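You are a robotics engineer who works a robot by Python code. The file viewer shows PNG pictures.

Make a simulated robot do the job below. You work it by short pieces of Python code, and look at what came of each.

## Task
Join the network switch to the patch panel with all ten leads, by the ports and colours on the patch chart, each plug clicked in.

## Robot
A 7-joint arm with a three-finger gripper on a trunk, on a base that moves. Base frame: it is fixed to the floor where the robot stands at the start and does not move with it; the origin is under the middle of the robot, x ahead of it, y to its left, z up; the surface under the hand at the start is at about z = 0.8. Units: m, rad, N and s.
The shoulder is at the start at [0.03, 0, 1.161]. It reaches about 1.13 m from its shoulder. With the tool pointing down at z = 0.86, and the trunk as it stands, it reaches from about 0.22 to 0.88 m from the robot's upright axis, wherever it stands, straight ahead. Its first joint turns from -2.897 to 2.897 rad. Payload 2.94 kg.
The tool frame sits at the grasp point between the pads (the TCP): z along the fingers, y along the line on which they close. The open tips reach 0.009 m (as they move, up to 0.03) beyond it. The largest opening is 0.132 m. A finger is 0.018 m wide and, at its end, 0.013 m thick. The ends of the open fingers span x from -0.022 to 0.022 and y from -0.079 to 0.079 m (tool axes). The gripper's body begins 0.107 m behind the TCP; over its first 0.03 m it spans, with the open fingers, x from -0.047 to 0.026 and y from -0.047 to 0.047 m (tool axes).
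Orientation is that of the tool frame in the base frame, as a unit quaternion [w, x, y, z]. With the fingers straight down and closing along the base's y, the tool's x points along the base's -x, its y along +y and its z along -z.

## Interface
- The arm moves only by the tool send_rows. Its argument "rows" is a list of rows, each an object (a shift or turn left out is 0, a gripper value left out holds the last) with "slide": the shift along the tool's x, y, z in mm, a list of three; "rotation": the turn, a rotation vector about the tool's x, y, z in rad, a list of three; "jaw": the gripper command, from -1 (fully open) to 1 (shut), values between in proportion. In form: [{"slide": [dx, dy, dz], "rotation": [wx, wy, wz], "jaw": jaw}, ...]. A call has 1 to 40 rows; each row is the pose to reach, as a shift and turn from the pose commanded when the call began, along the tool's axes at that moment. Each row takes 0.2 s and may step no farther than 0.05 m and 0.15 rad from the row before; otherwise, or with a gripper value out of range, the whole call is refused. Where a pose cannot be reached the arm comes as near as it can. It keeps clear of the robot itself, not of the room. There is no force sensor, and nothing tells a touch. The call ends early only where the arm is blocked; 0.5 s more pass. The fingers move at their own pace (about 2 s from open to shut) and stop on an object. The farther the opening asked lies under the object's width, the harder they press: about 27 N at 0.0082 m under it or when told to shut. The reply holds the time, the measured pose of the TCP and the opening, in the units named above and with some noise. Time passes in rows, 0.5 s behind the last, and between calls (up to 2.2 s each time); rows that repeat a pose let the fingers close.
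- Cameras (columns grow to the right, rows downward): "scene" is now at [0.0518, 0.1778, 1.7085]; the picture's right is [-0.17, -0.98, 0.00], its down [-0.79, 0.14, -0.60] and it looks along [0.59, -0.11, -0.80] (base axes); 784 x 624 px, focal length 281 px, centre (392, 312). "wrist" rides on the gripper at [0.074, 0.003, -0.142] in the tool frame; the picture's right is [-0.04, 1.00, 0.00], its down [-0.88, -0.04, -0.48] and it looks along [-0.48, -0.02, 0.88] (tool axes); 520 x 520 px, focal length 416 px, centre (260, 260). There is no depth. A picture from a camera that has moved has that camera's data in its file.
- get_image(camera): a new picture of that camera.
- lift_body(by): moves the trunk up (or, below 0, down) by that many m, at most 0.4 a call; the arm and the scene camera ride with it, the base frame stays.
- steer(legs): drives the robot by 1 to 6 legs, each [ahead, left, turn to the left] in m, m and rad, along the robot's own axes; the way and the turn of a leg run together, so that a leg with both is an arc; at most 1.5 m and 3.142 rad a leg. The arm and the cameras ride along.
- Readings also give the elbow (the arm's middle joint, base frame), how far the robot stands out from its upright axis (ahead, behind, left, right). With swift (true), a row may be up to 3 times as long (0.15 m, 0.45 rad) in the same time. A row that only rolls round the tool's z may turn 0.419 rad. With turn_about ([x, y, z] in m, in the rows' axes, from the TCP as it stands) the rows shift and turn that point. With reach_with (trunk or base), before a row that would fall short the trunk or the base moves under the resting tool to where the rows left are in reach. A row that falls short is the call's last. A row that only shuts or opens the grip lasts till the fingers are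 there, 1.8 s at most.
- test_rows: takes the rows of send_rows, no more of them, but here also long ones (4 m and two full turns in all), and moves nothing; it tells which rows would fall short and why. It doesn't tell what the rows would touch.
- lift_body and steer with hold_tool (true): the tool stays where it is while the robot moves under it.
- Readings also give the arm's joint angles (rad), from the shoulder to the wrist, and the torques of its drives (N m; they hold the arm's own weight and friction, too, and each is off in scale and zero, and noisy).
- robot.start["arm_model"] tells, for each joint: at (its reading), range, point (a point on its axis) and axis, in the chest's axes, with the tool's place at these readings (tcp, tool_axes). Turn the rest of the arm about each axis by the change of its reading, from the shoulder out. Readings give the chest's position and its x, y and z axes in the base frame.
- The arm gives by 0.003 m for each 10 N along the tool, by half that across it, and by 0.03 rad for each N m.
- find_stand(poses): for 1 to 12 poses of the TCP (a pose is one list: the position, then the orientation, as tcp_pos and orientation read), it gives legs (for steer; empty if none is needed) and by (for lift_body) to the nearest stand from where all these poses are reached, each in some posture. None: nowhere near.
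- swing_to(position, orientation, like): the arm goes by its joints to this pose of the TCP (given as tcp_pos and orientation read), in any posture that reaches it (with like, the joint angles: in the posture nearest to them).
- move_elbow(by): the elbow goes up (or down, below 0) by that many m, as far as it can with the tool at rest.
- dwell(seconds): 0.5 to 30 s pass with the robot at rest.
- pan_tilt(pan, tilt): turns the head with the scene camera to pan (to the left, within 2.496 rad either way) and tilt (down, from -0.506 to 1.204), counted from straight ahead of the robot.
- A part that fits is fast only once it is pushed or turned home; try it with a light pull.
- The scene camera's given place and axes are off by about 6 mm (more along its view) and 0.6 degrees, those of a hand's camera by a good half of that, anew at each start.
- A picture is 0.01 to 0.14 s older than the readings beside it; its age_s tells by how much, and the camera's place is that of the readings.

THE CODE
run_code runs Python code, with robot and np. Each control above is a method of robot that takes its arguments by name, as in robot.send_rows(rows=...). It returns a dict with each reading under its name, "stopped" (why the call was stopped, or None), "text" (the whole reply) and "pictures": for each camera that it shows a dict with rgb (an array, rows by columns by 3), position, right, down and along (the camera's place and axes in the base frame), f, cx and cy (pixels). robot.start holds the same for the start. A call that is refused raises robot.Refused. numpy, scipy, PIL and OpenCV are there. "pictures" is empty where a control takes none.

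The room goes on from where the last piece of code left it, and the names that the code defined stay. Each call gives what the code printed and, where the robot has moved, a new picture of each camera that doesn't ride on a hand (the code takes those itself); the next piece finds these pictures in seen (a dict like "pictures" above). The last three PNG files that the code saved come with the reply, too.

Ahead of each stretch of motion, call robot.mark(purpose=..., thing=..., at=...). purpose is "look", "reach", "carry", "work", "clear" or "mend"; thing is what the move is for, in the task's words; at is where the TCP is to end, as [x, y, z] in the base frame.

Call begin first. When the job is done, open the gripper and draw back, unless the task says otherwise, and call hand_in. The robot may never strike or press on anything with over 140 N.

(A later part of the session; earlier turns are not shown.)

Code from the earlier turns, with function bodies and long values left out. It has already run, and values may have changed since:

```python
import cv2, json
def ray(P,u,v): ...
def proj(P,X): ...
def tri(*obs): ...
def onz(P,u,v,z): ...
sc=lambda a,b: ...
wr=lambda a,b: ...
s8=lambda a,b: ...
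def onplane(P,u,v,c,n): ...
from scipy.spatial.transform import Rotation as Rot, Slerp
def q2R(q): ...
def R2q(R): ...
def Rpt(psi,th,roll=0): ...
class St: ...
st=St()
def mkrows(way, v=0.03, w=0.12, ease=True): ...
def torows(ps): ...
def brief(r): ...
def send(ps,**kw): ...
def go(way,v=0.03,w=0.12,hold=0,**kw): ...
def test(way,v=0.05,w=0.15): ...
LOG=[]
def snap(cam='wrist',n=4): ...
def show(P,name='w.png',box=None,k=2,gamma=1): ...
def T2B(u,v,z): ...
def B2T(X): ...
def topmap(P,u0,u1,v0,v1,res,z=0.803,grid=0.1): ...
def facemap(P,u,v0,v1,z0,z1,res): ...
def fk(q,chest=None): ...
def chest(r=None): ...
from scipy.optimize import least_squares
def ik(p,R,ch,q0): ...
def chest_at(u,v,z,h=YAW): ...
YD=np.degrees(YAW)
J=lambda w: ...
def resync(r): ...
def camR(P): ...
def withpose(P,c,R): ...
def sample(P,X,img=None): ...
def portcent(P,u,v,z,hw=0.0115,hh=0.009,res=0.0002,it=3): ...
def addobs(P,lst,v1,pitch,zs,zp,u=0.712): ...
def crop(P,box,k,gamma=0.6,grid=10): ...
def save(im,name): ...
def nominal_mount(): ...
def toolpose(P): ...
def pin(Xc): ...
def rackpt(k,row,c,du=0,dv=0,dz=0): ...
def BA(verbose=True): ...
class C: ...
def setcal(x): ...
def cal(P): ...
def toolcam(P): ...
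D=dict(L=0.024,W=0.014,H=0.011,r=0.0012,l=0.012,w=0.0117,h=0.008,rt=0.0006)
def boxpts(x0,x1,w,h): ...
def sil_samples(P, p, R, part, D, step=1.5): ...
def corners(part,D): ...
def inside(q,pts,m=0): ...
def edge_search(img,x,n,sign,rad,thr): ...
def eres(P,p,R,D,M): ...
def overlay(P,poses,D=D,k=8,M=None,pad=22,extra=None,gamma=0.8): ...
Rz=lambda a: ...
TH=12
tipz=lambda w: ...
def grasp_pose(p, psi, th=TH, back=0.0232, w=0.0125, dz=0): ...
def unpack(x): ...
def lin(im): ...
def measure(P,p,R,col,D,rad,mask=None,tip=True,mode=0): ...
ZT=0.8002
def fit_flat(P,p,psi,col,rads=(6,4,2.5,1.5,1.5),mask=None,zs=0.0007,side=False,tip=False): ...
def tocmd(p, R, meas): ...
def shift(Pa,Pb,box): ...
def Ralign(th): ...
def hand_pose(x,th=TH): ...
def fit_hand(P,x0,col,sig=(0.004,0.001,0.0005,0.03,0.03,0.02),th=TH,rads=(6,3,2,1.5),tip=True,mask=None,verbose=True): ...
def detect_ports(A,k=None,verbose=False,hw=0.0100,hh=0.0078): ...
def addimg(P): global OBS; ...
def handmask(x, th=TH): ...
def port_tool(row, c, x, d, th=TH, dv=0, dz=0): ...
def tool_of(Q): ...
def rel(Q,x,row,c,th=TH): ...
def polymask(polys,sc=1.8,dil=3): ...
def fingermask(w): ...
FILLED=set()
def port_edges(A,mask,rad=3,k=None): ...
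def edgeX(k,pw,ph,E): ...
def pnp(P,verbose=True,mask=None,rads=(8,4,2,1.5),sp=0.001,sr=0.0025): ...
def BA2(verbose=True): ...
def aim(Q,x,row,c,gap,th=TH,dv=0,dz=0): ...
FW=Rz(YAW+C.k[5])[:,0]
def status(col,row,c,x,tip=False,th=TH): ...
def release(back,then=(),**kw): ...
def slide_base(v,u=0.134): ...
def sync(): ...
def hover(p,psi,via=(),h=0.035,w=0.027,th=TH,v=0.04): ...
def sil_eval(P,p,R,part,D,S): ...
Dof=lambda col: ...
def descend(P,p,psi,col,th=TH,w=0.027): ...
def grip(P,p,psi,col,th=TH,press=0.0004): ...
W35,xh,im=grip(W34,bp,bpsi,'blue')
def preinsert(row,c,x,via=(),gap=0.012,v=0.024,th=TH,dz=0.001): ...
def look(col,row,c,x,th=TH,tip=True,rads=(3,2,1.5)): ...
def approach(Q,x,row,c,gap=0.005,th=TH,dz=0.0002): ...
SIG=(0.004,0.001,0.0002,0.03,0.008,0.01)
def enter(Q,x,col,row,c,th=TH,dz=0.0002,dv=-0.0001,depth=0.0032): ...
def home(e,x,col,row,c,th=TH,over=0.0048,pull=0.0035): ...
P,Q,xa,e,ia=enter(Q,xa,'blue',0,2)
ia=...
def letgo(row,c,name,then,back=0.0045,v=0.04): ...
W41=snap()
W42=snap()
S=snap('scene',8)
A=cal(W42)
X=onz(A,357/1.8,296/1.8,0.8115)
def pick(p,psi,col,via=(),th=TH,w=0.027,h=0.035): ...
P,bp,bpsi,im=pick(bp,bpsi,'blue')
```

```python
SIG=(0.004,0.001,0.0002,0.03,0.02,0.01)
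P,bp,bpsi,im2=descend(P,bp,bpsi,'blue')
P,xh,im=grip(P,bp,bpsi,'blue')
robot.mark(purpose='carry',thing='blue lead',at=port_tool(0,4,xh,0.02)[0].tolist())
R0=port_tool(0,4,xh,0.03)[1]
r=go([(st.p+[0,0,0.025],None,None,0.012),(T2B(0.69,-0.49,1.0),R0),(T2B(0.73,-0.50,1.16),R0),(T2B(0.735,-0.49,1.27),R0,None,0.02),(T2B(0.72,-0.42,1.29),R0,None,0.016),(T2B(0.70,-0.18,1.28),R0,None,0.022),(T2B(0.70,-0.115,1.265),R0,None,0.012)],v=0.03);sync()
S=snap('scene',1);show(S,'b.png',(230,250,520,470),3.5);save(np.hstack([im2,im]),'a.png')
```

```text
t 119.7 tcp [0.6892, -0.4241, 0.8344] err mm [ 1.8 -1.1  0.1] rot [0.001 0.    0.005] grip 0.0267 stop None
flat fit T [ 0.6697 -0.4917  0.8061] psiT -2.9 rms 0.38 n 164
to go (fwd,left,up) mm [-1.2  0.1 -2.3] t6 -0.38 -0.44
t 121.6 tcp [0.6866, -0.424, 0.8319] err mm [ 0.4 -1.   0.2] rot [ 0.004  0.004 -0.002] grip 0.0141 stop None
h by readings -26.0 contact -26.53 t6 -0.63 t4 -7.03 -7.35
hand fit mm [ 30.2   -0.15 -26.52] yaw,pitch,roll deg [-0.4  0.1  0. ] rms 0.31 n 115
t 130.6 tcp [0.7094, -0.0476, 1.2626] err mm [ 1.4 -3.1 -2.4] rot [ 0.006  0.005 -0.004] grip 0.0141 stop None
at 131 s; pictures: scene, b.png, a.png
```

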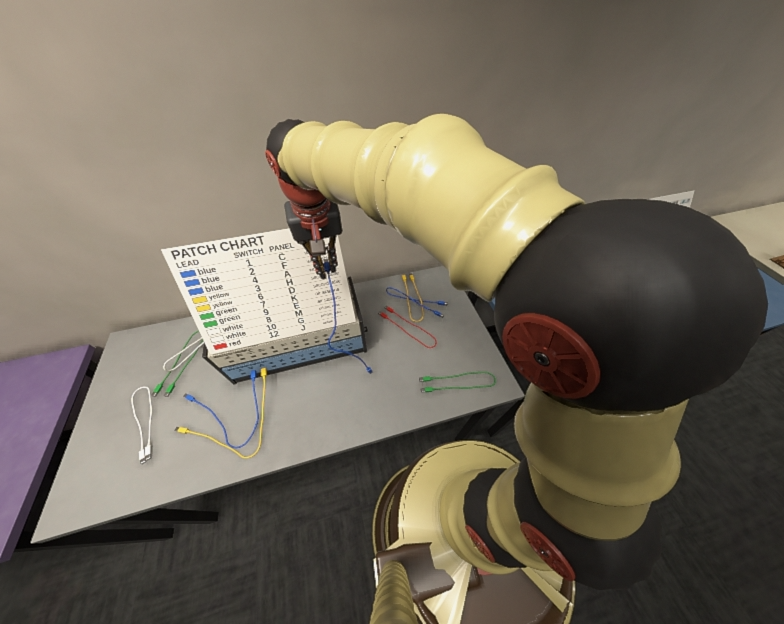

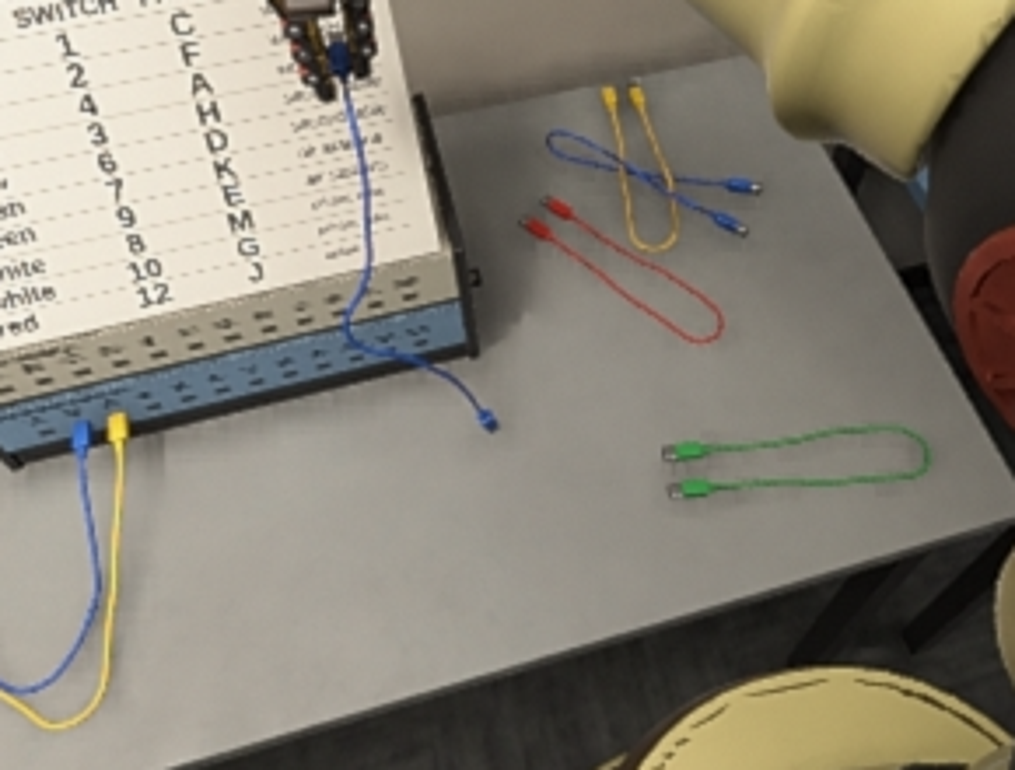

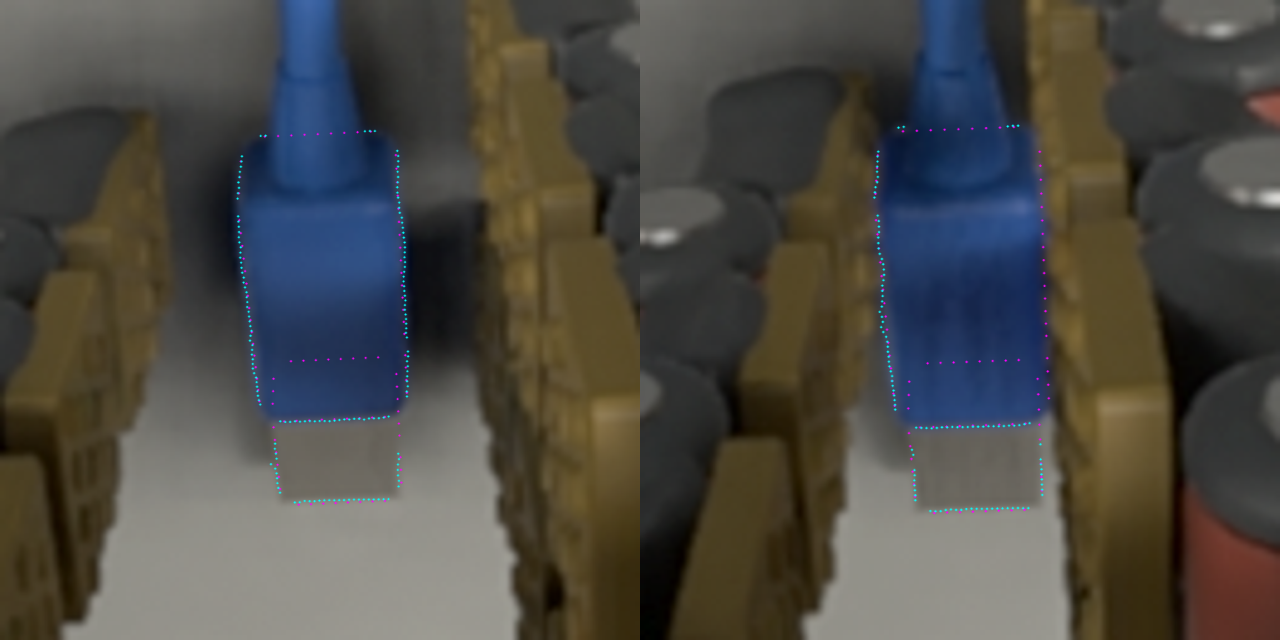

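```python
def lay(row,c,x,land,th=TH,side=-1):
    # land: hand (u,v) at touch-down
    p,R=port_tool(row,c,x,D['l']+0.022,th);pT=B2T(p);u,v=land
    way=[(T2B(u,v,1.21),R,None,0.016),(T2B(0.5*(u+pT[0])-0.005,v+0.3*(pT[1]-v),1.11),R),(T2B(pT[0]-0.005,v+0.75*(pT[1]-v),1.015),R),(p+[0,0,0.065],R,None,0.02)]
    r=go(way,v=0.027);sync();return r
def plug_in(col,row,c,x,name,th=TH,auto=True):
    P,Q,xa,e,ia=look(col,row,c,x,th)
    approach(Q,xa,row,c,th=th,dz=0.0003)
    P,Q,xb,e,ib=look(col,row,c,x,th);C.t6=P['r']['joint torques'][5]
    robot.mark(purpose='work',thing=name,at=port_tool(row,c,xb,0,th)[0].tolist())
    ims=[cv2.resize(P['rgb'],(640,640)),ib]
    if not auto or np.abs(xa[:3]-xb[:3]).max()>0.0008 or np.abs(e[1:]).max()>0.004: 
        print('STOP before entering');save(np.hstack(ims),'a.png');return False,Q,xb
    P,Q,xc,e,ic=enter(Q,xb,col,row,c,th,dz=0.0002 if e[2]>0.0002 else -0.0001)
    ok=False;ims.append(ic)
    if e[0]>0.0016:
        ok,im=home(e,xb,col,row,c,th);ims.append(im[:,-640:])
    save(cv2.resize(np.hstack(ims),None,fx=0.65,fy=0.65,interpolation=cv2.INTER_AREA),'a.png');return ok,Q,xc
lay(0,4,xh,(0.70,-0.11))
ok,Q,xc=plug_in('blue',0,4,xh,'blue lead into switch port 4')
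```

```text
t 135.4 tcp [0.6334, 0.1954, 0.9504] err mm [2.4 0.4 0.2] rot [-0.001 -0.001  0.003] grip 0.0141 stop None
pnp [(0, 1), (0, 6), (0, 7), (0, 8), (0, 9), (1, 1), (1, 2), (1, 4), (1, 6), (1, 7)] n 232 / 238 corr [ 1.   0.4  0.  -0.5  1.5 -0.7] rms 0.24
hand fit mm [ 30.43  -0.09 -26.51] yaw,pitch,roll deg [-0.7 -1.2  0. ] rms 0.35 n 103
tip rel. port (in,left,up) mm [-19.35   0.28  65.75] yaw,pitch,roll [-0.1 -1.2 -0. ]
t 137.6 tcp [0.646, 0.1952, 0.8885] err mm [-2.3 -1.1  2.7] rot [-0.006 -0.001 -0.001] grip 0.0141 stop None
pnp [(0, 1), (0, 4), (0, 6), (0, 7), (0, 8), (1, 4), (1, 5), (1, 6)] n 158 / 158 corr [ 0.2  0.4 -0.8  1.4 -0.6 -0.6] rms 0.32
hand fit mm [ 30.33  -0.47 -26.5 ] yaw,pitch,roll deg [-1.4  0.5  0. ] rms 0.29 n 98
tip rel. port (in,left,up) mm [-6.76 -0.22  1.61] yaw,pitch,roll [-0.8  1.5 -0.3]
t 138.7 tcp [0.6554, 0.1969, 0.8853] err mm [-2.8 -0.5  0.9] rot [-0.006  0.003 -0.003] grip 0.0141 stop None
hand fit mm [ 30.99  -0.76 -26.47] yaw,pitch,roll deg [-2.2  0.2 -0. ] rms 0.45 n 76
tip rel. port (in,left,up) mm [ 2.47 -0.61 -0.51] yaw,pitch,roll [-1.7  1.4 -0.4]
   torques [1.48, -30.07, -23.87, -12.62, -0.62, -0.93, 0.09] push N ~ 2.6
t 140.0 tcp [0.6645, 0.1985, 0.8864] err mm [-6.5 -0.2  2. ] rot [-0.008  0.007 -0.001] grip 0.0141 stop None
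hand fit mm [ 31.09  -0.81 -26.49] yaw,pitch,roll deg [-2.3  0.4 -0. ] rms 0.46 n 73
tip rel. port (in,left,up) mm [11.94 -0.75 -0.62] yaw,pitch,roll [-1.7  1.9 -0.5]
   torques [7.04, -29.51, -24.24, -14.32, -1.81, -2.22, 0.08] push N ~ 7.0
t 140.8 tcp [0.6642, 0.1984, 0.886] err mm [1.5 0.5 1.6] rot [-0.006 -0.003 -0.001] grip 0.0141 stop None
hand fit mm [ 30.9   -0.83 -26.47] yaw,pitch,roll deg [-2.4  0.3  0. ] rms 0.47 n 75
tip rel. port (in,left,up) mm [11.71 -0.83 -0.48] yaw,pitch,roll [-1.8  1.2 -0.3]
   torques [-1.86, -29.65, -20.88, -9.32, 0.37, 0.87, 0.12] push N ~ -3.6
HELD
at 141 s; pictures: scene, a.png
```

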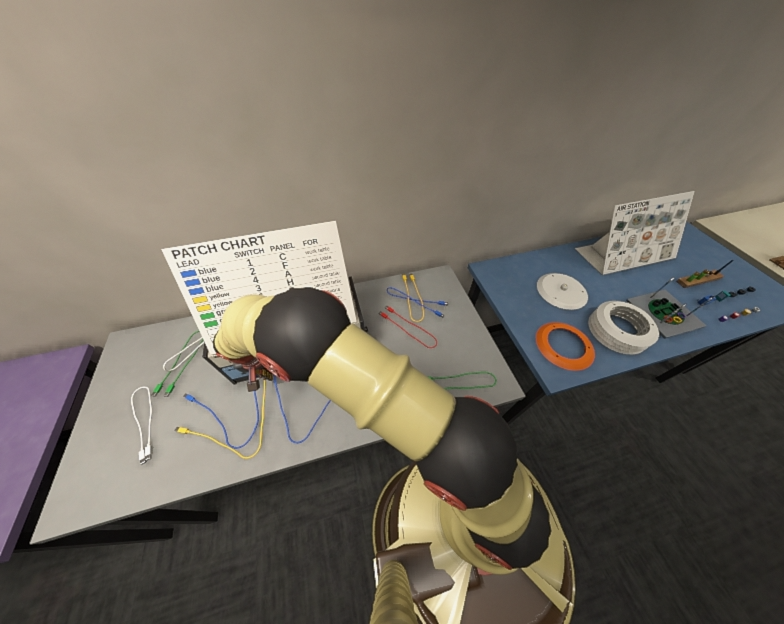

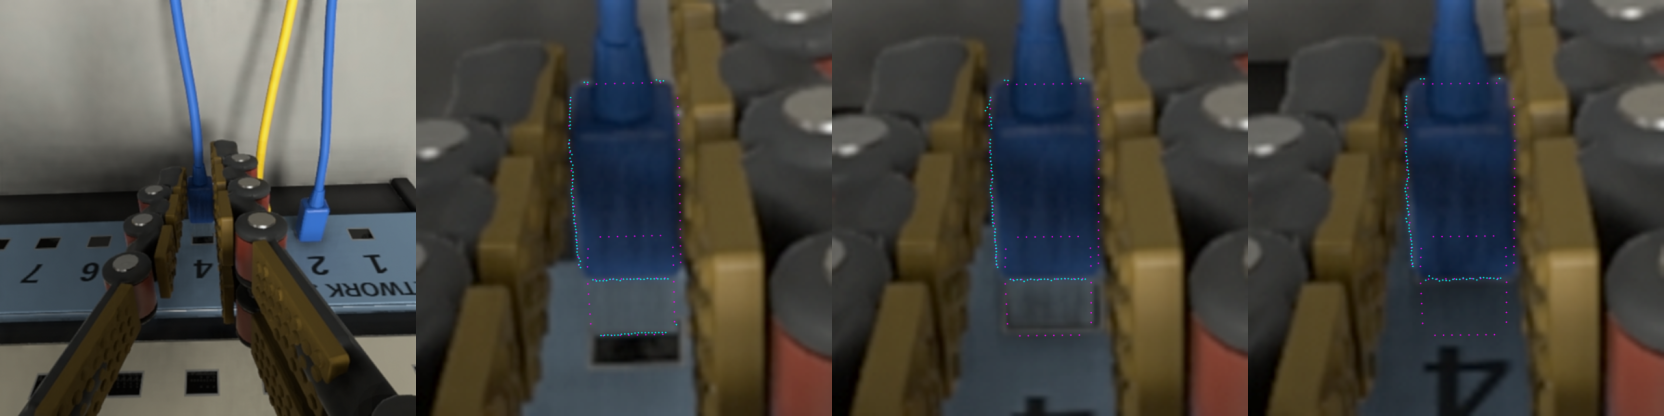

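```python
Aprev=cal(LOG[[p['id'] for p in LOG if p['cam']=='wrist' and abs(p['r']['t']-118.5)<0.1][0]])
X=onz(Aprev,(957-640)*520/640,446*520/640,0.809);print(B2T(X))
bp,bpsi,im=fit_flat(Aprev,X,-125+YD,'blue',rads=(5,3,2,1.5),zs=0.001,tip=True)
r=letgo(0,4,'blue lead in switch port 4',[(T2B(0.635,0.12,0.98),None,J(0.027)),(T2B(0.60,-0.02,1.02),Rpt(-15,12))],back=0.003)
S=snap('scene',2)
P,bp,bpsi,im=pick(bp,bpsi,'blue',via=[(T2B(0.63,-0.28,1.02),Rpt(-65,12)),(T2B(0.76,-0.44,0.96),Rpt(-108,12))]);save(im,'a.png')
```

```text
[ 0.78457793 -0.50018157  0.809     ]
flat fit T [ 0.7879 -0.5025  0.8058] psiT -142.9 rms 0.28 n 70
t 142.3 tcp [0.663, 0.197, 0.8848] err mm [-2.7 -1.1  0.4] rot [-0.006 -0.003  0.001] grip 0.0202 stop None
t 145.0 tcp [0.5972, 0.0399, 1.0245] err mm [-1.8 -0.1  4.5] rot [-0.005 -0.     0.001] grip 0.0269 stop None
t 149.6 tcp [0.8537, -0.4013, 0.8624] err mm [-1.7  0.3 -4.5] rot [-0.002 -0.002 -0.006] grip 0.0269 stop None
flat fit T [ 0.7889 -0.4997  0.806 ] psiT -145.5 rms 0.63 n 89
at 150 s; pictures: scene, a.png
```

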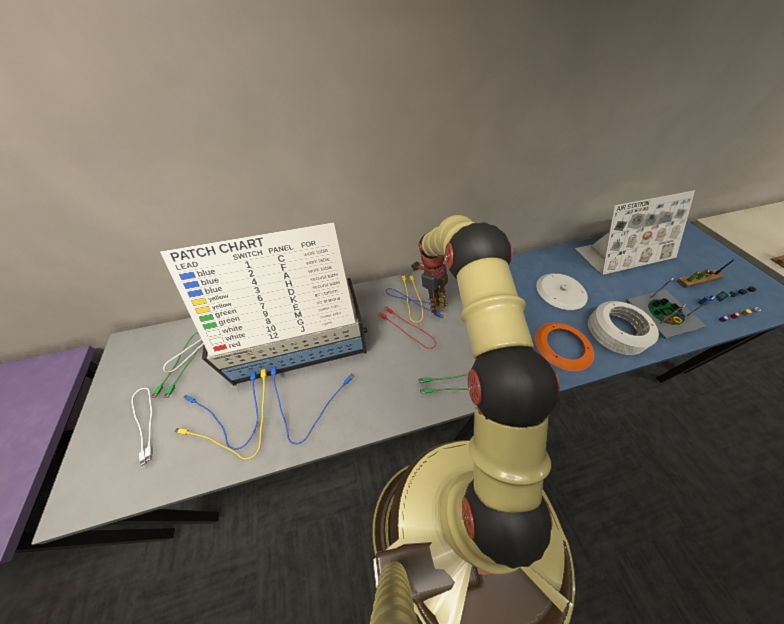

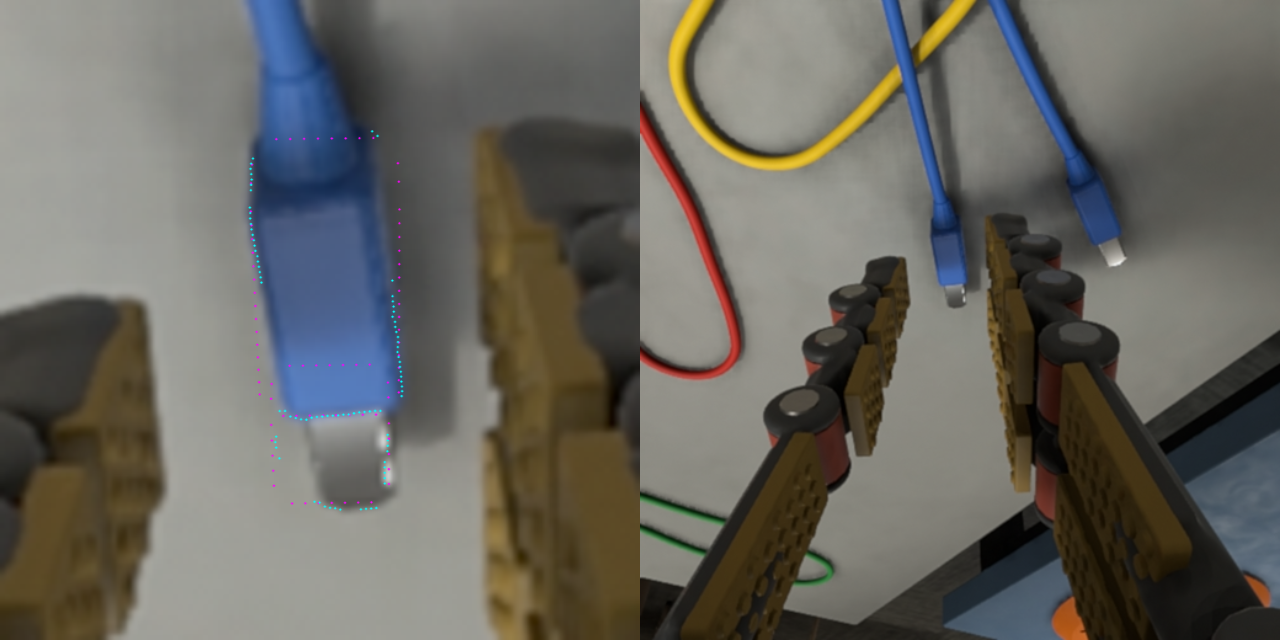

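```python
P=snap(n=12);A=cal(P)
save(np.hstack([crop(P,(220,150,290,260),8,0.8,0),crop(P,(330,115,400,225),8,0.8,0)]),'a.png')
def fit_free(P,p,psi,col,roll,pitch=0,rads=(6,4,2.5,1.5,1.5),mask=None,tip=True):
    d=Dof(col);x=np.r_[p[0],p[1],0,np.radians([psi,pitch,roll])]
    def pose(x):
        R=Rot.from_euler('ZYX',x[3:]).as_matrix();c=np.vstack([corners('body',d),corners('tip',d)])@R.T;rr=np.r_[np.full(8,d['r']),np.full(8,d['rt'])]
        return np.array([x[0],x[1],ZT+x[2]-(c[:,2]-rr).min()]),R
    for rad in rads:
        M=measure(P,*pose(x),col,d,rad,mask,tip=tip,mode=1)
        s=least_squares(lambda x:np.r_[eres(P,*pose(x),d,M),np.full(16,x[2]/0.0004*0.3),np.full(4,x[4]/0.1*0.3)],x,loss='soft_l1',f_scale=0.3,x_scale=[1e-3]*3+[0.05]*3);x=s.x
    p,R=pose(x);print('free fit T',B2T(p).round(4),'psiT,pitch,roll',(np.degrees(x[3:])-[YD,0,0]).round(1),'rms',np.sqrt(np.mean(s.fun[:-20]**2)).round(2),'n',len(s.fun)-20)
    return p,np.degrees(x[3:]),overlay(P,[(p,R)],d,M=M,pad=25)
ims=[]
for ro in(60,90,120):
    p1,a1,im=fit_free(A,bp,bpsi+5,'blue',ro);ims.append(im)
X=onz(A,(1110-640)*520/640,240*520/640,0.813)
for ro in(0,60,120): p2,a2,im=fit_free(A,X,-115+YD,'blue',ro);ims.append(im)
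save(np.hstack([ims[1],ims[4]]),'b.png')
```

```text
free fit T [ 0.792  -0.4986  0.8093] psiT,pitch,roll [-140.4   -2.9   79.6] rms 0.46 n 141
free fit T [ 0.7917 -0.4996  0.808 ] psiT,pitch,roll [-139.1   -1.    92.6] rms 0.32 n 146
free fit T [ 0.7917 -0.4996  0.808 ] psiT,pitch,roll [-139.1   -1.    92.6] rms 0.32 n 146
free fit T [ 0.8416 -0.5377  0.8087] psiT,pitch,roll [-117.1   -5.8    2.6] rms 0.35 n 99
free fit T [ 0.8411 -0.5354  0.8098] psiT,pitch,roll [-118.3   -4.7   85.4] rms 0.35 n 140
free fit T [ 0.8416 -0.5359  0.8095] psiT,pitch,roll [-116.7   -4.    96.6] rms 0.42 n 146
at 150 s; pictures: a.png, b.png
```

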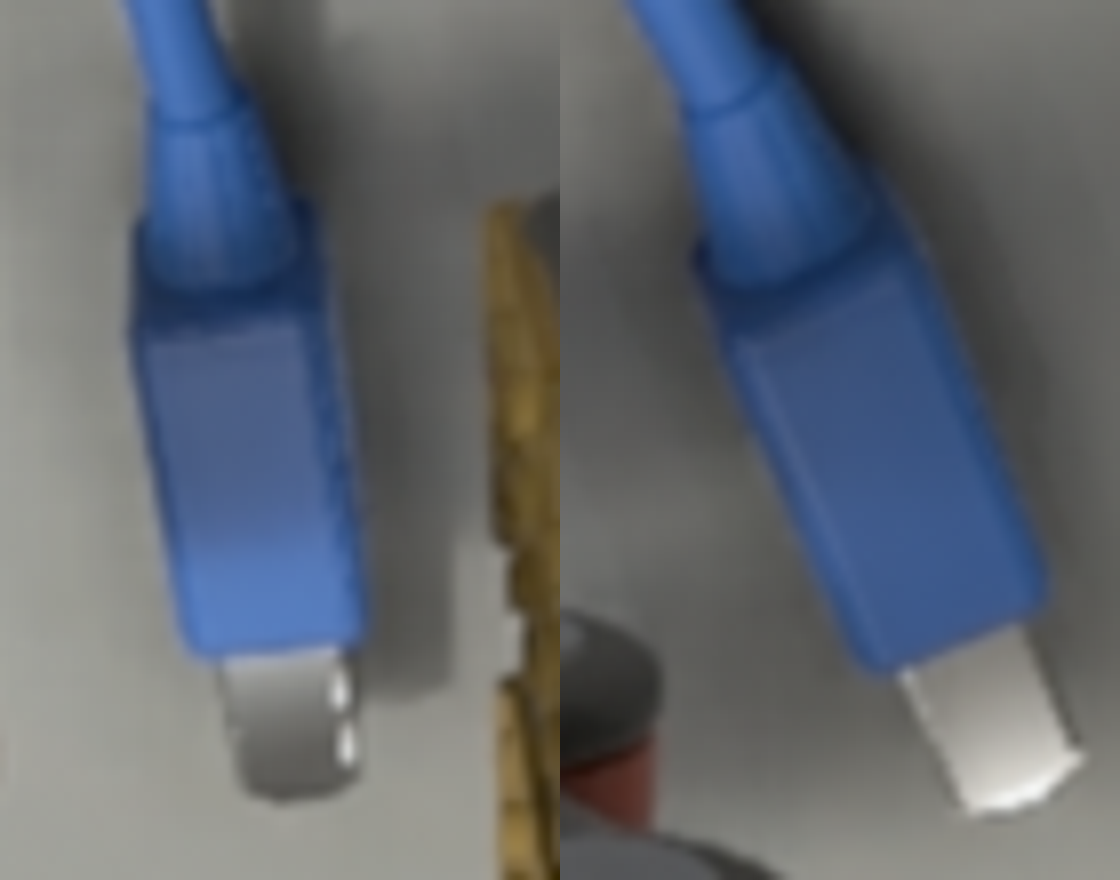

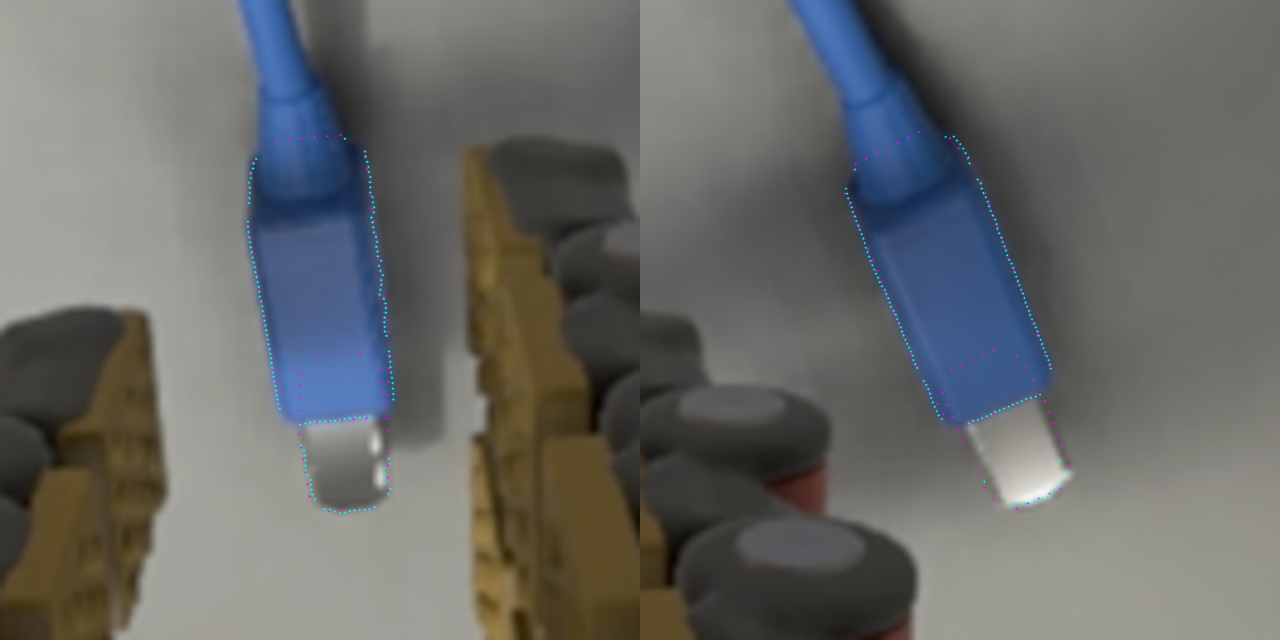

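```python
p1,a1,im=fit_free(A,bp,bpsi+5,'blue',90)
g,Rg=grasp_pose(p1,a1[0],back=0.017,w=0.0116,dz=0.0012);gc,Rc_=tocmd(g,Rg,toolpose(P))
r=go([(gc+[0,0,0.012],Rc_,J(0.027),0.013),(gc+[0,0,0.002],Rc_,J(0.025),0.005)])
r=send([(gc+[0,0,0.001],Rc_,J(0.016)),(gc,Rc_,J(0.015)),(gc,Rc_,1.0),(gc,Rc_,1.0)])
P=snap();show(P,'a.png',(190,150,320,300),4,0.8)
robot.mark(purpose='carry',thing='blue lead',at=T2B(0.63,0.07,0.83).tolist())
r=go([(st.p+[0,0,0.025],None,None,0.012),(T2B(0.84,-0.46,1.0),Rpt(-128,12)),(T2B(0.87,-0.44,1.12),Rpt(-115,12))],v=0.022);sync()
S=snap('scene',2);show(S,'b.png',(360,210,500,350),6);P=snap();show(P,'c.png',k=1.2)
```

```text
free fit T [ 0.7917 -0.4996  0.808 ] psiT,pitch,roll [-139.1   -1.    92.6] rms 0.32 n 146
t 151.3 tcp [0.8527, -0.4029, 0.8348] err mm [ 0.  -0.9  0.1] rot [ 0.004 -0.003  0.002] grip 0.0246 stop None
t 152.6 tcp [0.8541, -0.4026, 0.8348] err mm [ 1.4 -0.6  2.1] rot [ 0.005 -0.     0.002] grip 0.012 stop None
t 156.6 tcp [0.9099, -0.3521, 1.1201] err mm [ 0.3 -1.2  0.1] rot [ 0.003 -0.     0.004] grip 0.012 stop None
at 157 s; pictures: scene, a.png, b.png, c.png
```

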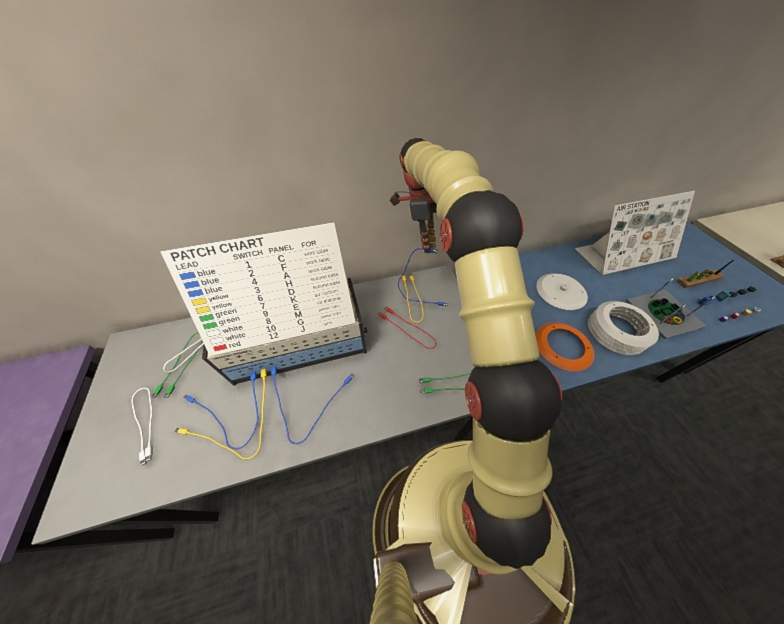

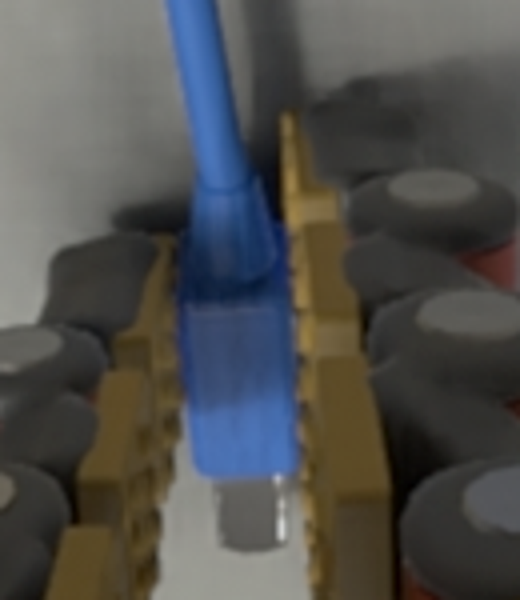

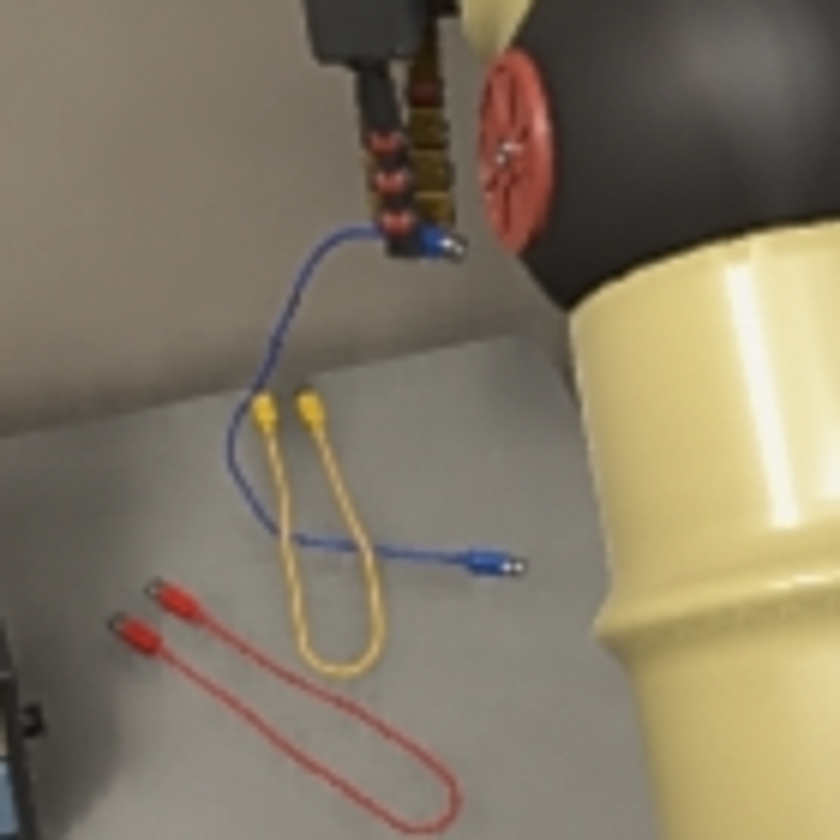

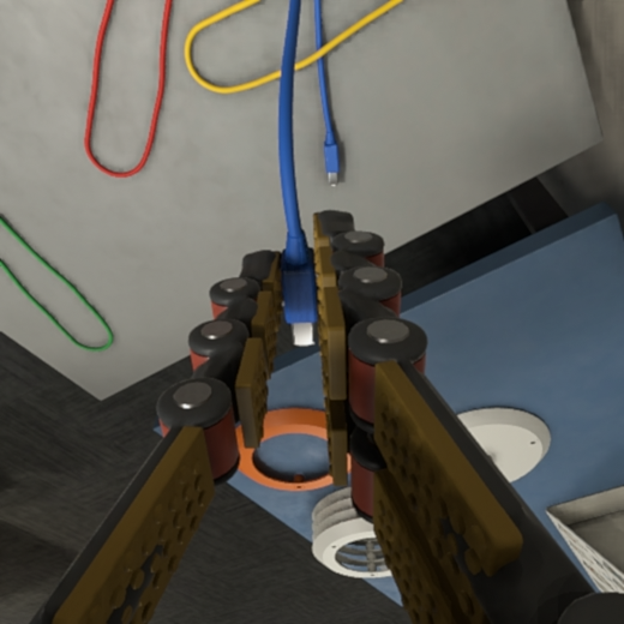

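```python
r=go([(T2B(0.80,-0.455,1.15),Rpt(-105,12)),(T2B(0.745,-0.47,1.20),Rpt(-95,12))],v=0.014);sync()
S=snap('scene',1);show(S,'b.png',(360,210,500,370),6);P=snap(n=1);show(P,'c.png',k=1.2)
```

```text
t 159.8 tcp [0.7898, -0.392, 1.202] err mm [1.6 1.3 2. ] rot [-0.005  0.    -0.005] grip 0.012 stop None
at 160 s; pictures: scene, b.png, c.png
```

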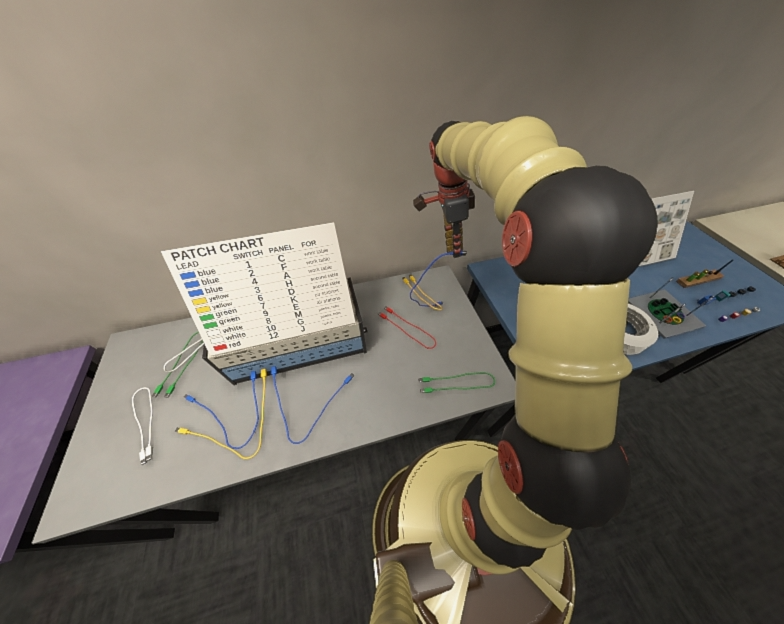

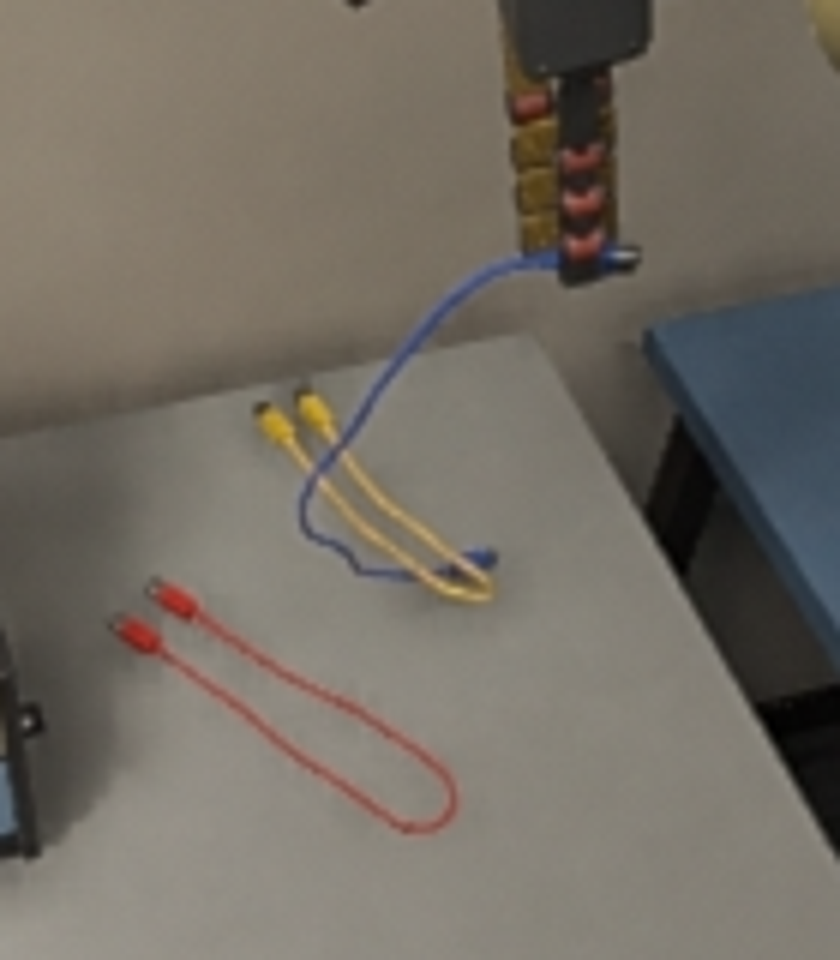

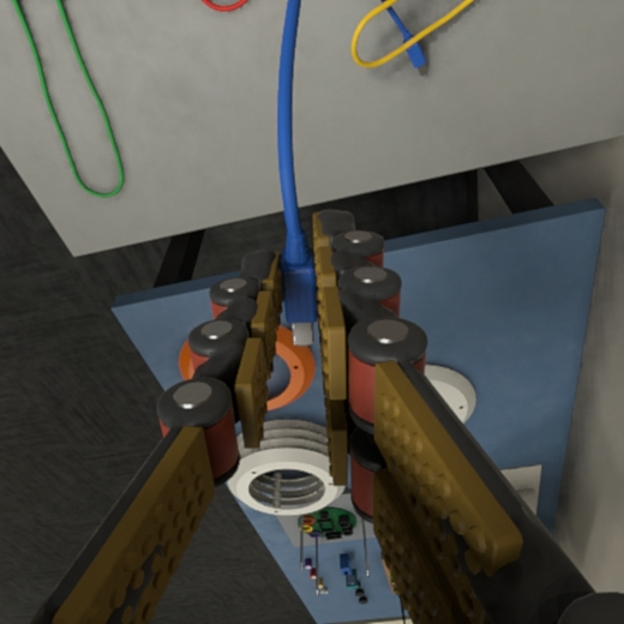

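```python
r=go([(T2B(0.69,-0.48,1.25),Rpt(-85,12)),(T2B(0.66,-0.47,1.30),Rpt(-70,12))],v=0.014);sync()
S=snap('scene',1);show(S,'b.png',(360,210,520,400),5)
```

```text
t 162.4 tcp [0.7014, -0.4047, 1.3001] err mm [-2.2 -2.9  0.1] rot [0.002 0.003 0.001] grip 0.012 stop None
at 162 s; pictures: scene, b.png
```

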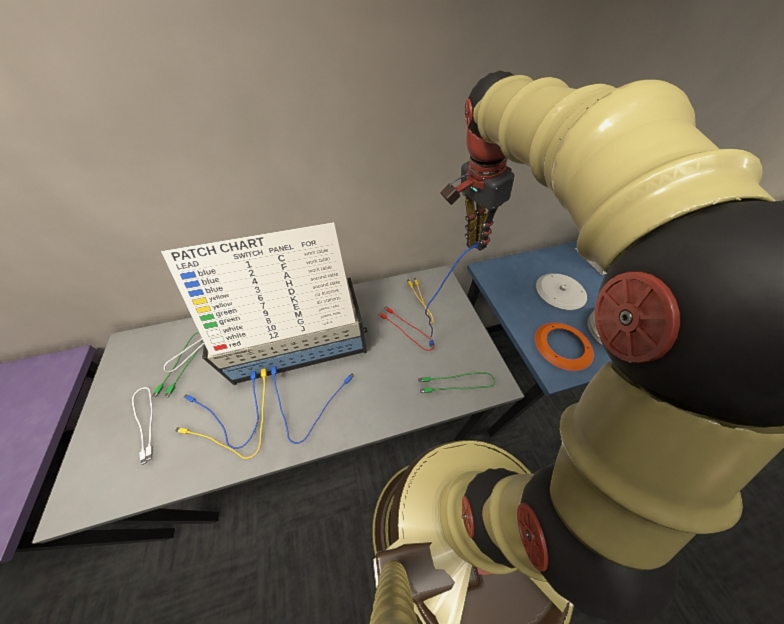

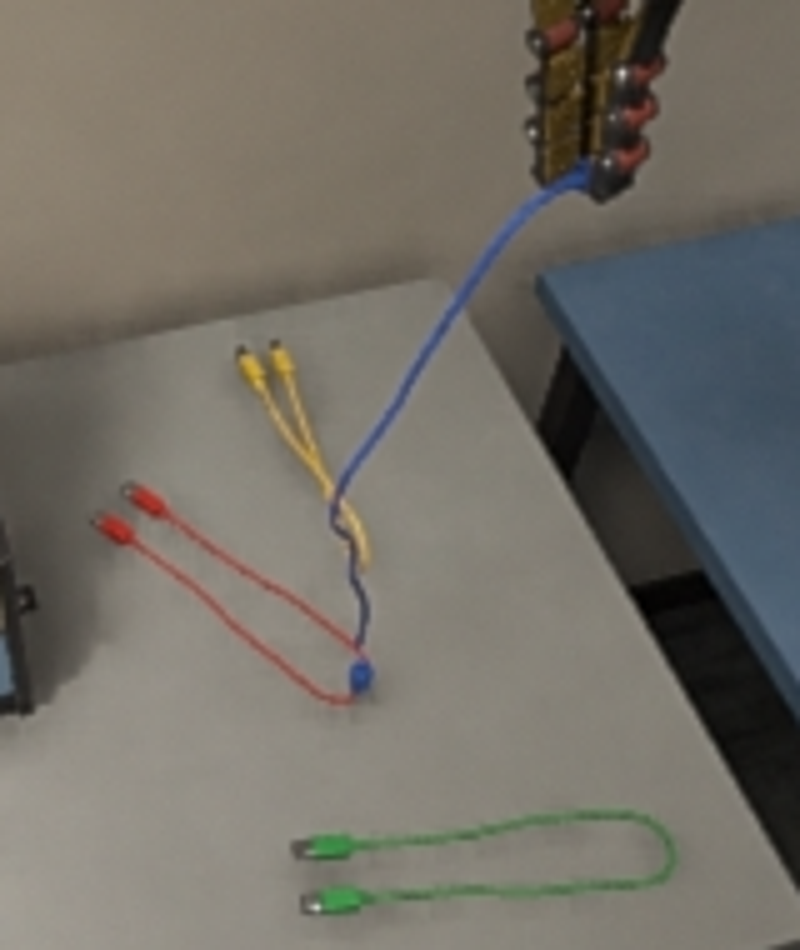

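```python
def check(way,ch=None):
    q=np.array(st.r['joint angles']);ch=ch or chest()
    for p,R,j in mkrows(way,0.08,0.3):
        q,e,er,pts=ik(p,R,ch,q);print(B2T(p).round(2),q.round(2),round(e,4),round(er,3),'elbow',B2T(pts[3]).round(2),'wrist',B2T(pts[5]).round(2))
Rr=Rpt(YD,12,-50)
way=[(T2B(0.66,-0.35,1.30),Rpt(-40,12,-15)),(T2B(0.69,-0.10,1.285),Rpt(0,12,-45)),(T2B(0.705,-0.02,1.27),Rr,None,0.012)]
check(way+[(T2B(0.70,-0.02,1.2),Rr),(T2B(0.64,0.06,1.0),Rr),(T2B(0.615,0.085,0.85),Rpt(YD,12,-35))])
```

```text
[ 0.66 -0.41  1.3 ] [-0.03 -0.06  0.32  1.51 -0.27  1.37  1.03] 0.0 0.0 elbow [ 0.25 -0.31  1.6 ] wrist [ 0.66 -0.34  1.56]
[ 0.66 -0.35  1.3 ] [-0.19 -0.03  0.31  1.49 -0.33  1.44  0.92] 0.0 0.0 elbow [ 0.26 -0.3   1.6 ] wrist [ 0.67 -0.26  1.55]
[ 0.67 -0.27  1.3 ] [-0.41  0.04  0.31  1.46 -0.46  1.52  0.92] 0.0 0.0 elbow [ 0.28 -0.27  1.59] wrist [ 0.67 -0.15  1.53]
[ 0.68 -0.19  1.29] [-0.6   0.15  0.3   1.39 -0.57  1.6   0.88] 0.0 0.0 elbow [ 0.31 -0.23  1.57] wrist [ 0.67 -0.03  1.51]
[ 0.69 -0.12  1.29] [-0.75  0.27  0.28  1.3  -0.68  1.69  0.78] 0.0 0.0 elbow [ 0.33 -0.18  1.55] wrist [0.66 0.07 1.48]
[ 0.69 -0.09  1.28] [-0.8   0.32  0.27  1.26 -0.7   1.71  0.75] 0.0 0.0 elbow [ 0.34 -0.16  1.54] wrist [0.65 0.1  1.47]
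[ 0.69 -0.08  1.28] [-0.81  0.34  0.27  1.24 -0.71  1.72  0.75] 0.0 0.0 elbow [ 0.34 -0.15  1.54] wrist [0.65 0.11 1.46]
[ 0.7  -0.07  1.28] [-0.83  0.37  0.27  1.22 -0.72  1.73  0.75] 0.0 0.0 elbow [ 0.35 -0.15  1.53] wrist [0.65 0.13 1.46]
[ 0.7  -0.06  1.28] [-0.84  0.39  0.26  1.2  -0.73  1.74  0.74] 0.0 0.0 elbow [ 0.35 -0.14  1.53] wrist [0.65 0.14 1.45]
[ 0.7  -0.05  1.27] [-0.86  0.42  0.26  1.18 -0.74  1.75  0.74] 0.0 0.0 elbow [ 0.35 -0.13  1.52] wrist [0.65 0.15 1.45]
[ 0.7  -0.03  1.27] [-0.87  0.44  0.25  1.16 -0.75  1.76  0.73] 0.0 0.0 elbow [ 0.36 -0.12  1.52] wrist [0.65 0.16 1.44]
[ 0.7  -0.02  1.27] [-0.89  0.47  0.24  1.13 -0.76  1.77  0.72] 0.0 0.0 elbow [ 0.36 -0.11  1.51] wrist [0.65 0.18 1.44]
[ 0.7  -0.02  1.21] [-0.89  0.48  0.3   1.18 -0.75  1.69  0.8 ] 0.0 0.0 elbow [ 0.37 -0.1   1.5 ] wrist [0.65 0.18 1.38]
[0.68 0.   1.14] [-0.94  0.53  0.35  1.2  -0.72  1.63  0.91] 0.0 0.0 elbow [ 0.37 -0.08  1.47] wrist [0.63 0.2  1.31]
[0.66 0.03 1.07] [-0.98  0.6   0.39  1.19 -0.69  1.58  1.01] 0.0 0.0 elbow [ 0.38 -0.05  1.44] wrist [0.61 0.23 1.24]
[0.64 0.06 1.  ] [-1.03  0.7   0.42  1.14 -0.66  1.54  1.09] 0.0 0.0 elbow [ 0.38 -0.02  1.4 ] wrist [0.58 0.26 1.17]
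[0.63 0.07 0.93] [-1.04  0.72  0.47  1.16 -0.61  1.35  1.17] 0.0 0.0 elbow [ 0.38 -0.01  1.38] wrist [0.57 0.25 1.12]
[0.62 0.09 0.85] [-1.04  0.75  0.53  1.17 -0.58  1.15  1.24] 0.0 0.0 elbow [ 0.39 -0.    1.36] wrist [0.56 0.24 1.06]
at 162 s; pictures: none, as the robot has not moved
```

```python
r=go(way,v=0.026,w=0.11);sync()
S=snap('scene',1);show(S,'b.png',(220,270,420,470),4.5)
P=snap(n=1);show(P,'c.png',k=1.2)
```

```text
t 169.7 tcp [0.7011, 0.05, 1.2718] err mm [-2.4 -0.5  1.8] rot [ 0.005 -0.001  0.003] grip 0.012 stop None
at 170 s; pictures: scene, b.png, c.png
```

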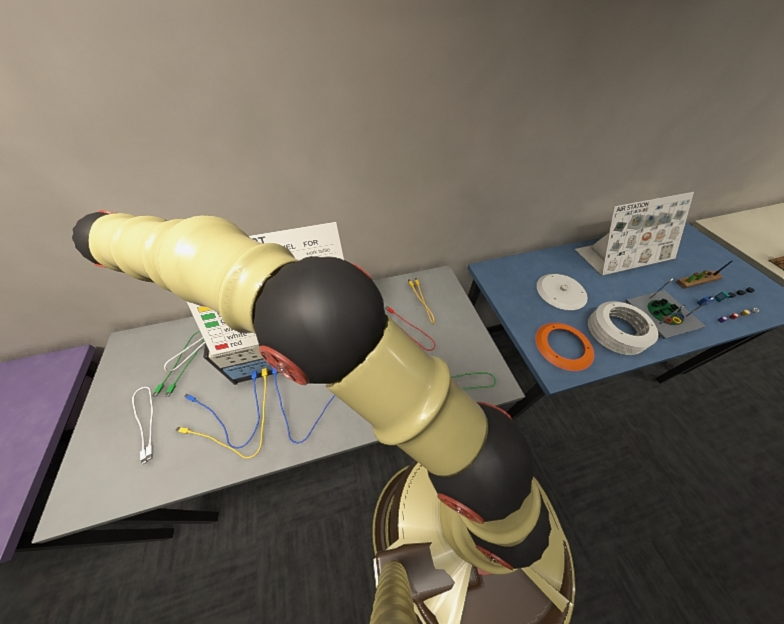

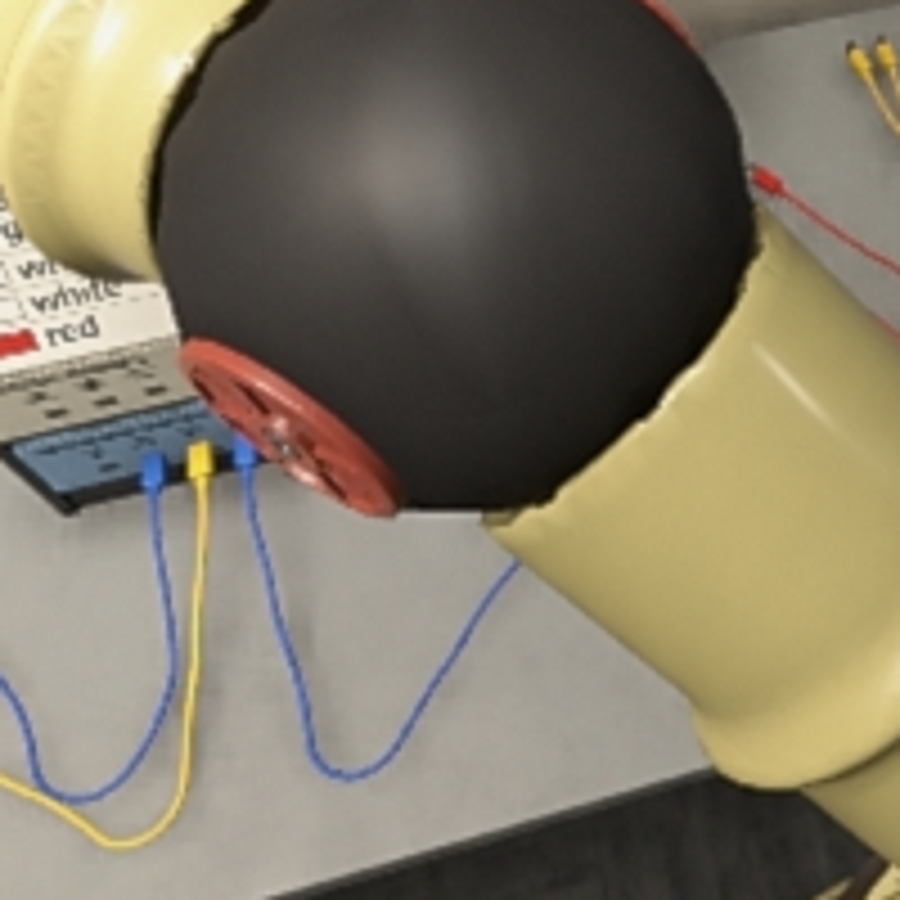

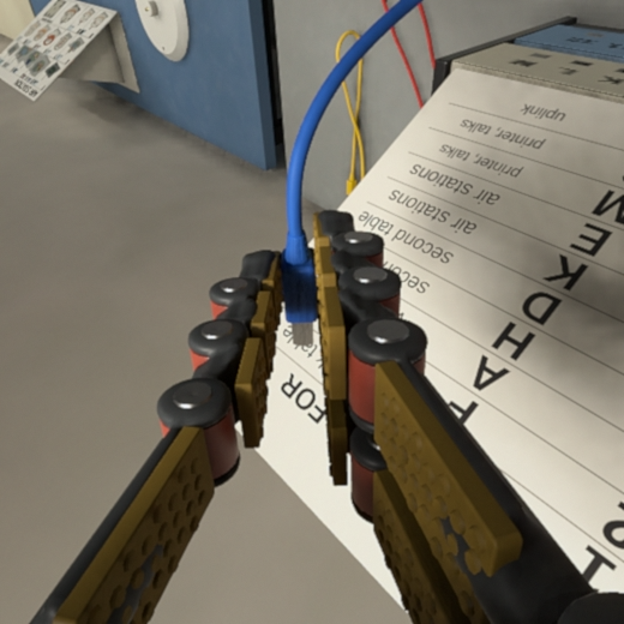

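```python
r=go([(T2B(0.72,0.03,1.26),Rr,None,0.012),(T2B(0.72,0.03,1.20),Rr,None,0.015),(T2B(0.68,0.06,1.10),Rr),(T2B(0.635,0.085,0.97),Rpt(YD,12,-42))],v=0.022);sync()
S=snap('scene',1);show(S,'b.png',(220,300,420,480),4.5)
P=snap(n=2);show(P,'c.png',k=1.6)
```

```text
t 177.6 tcp [0.6256, 0.1487, 0.9702] err mm [2.3 0.7 0.2] rot [-0.002 -0.003  0.001] grip 0.012 stop None
at 178 s; pictures: scene, b.png, c.png
```

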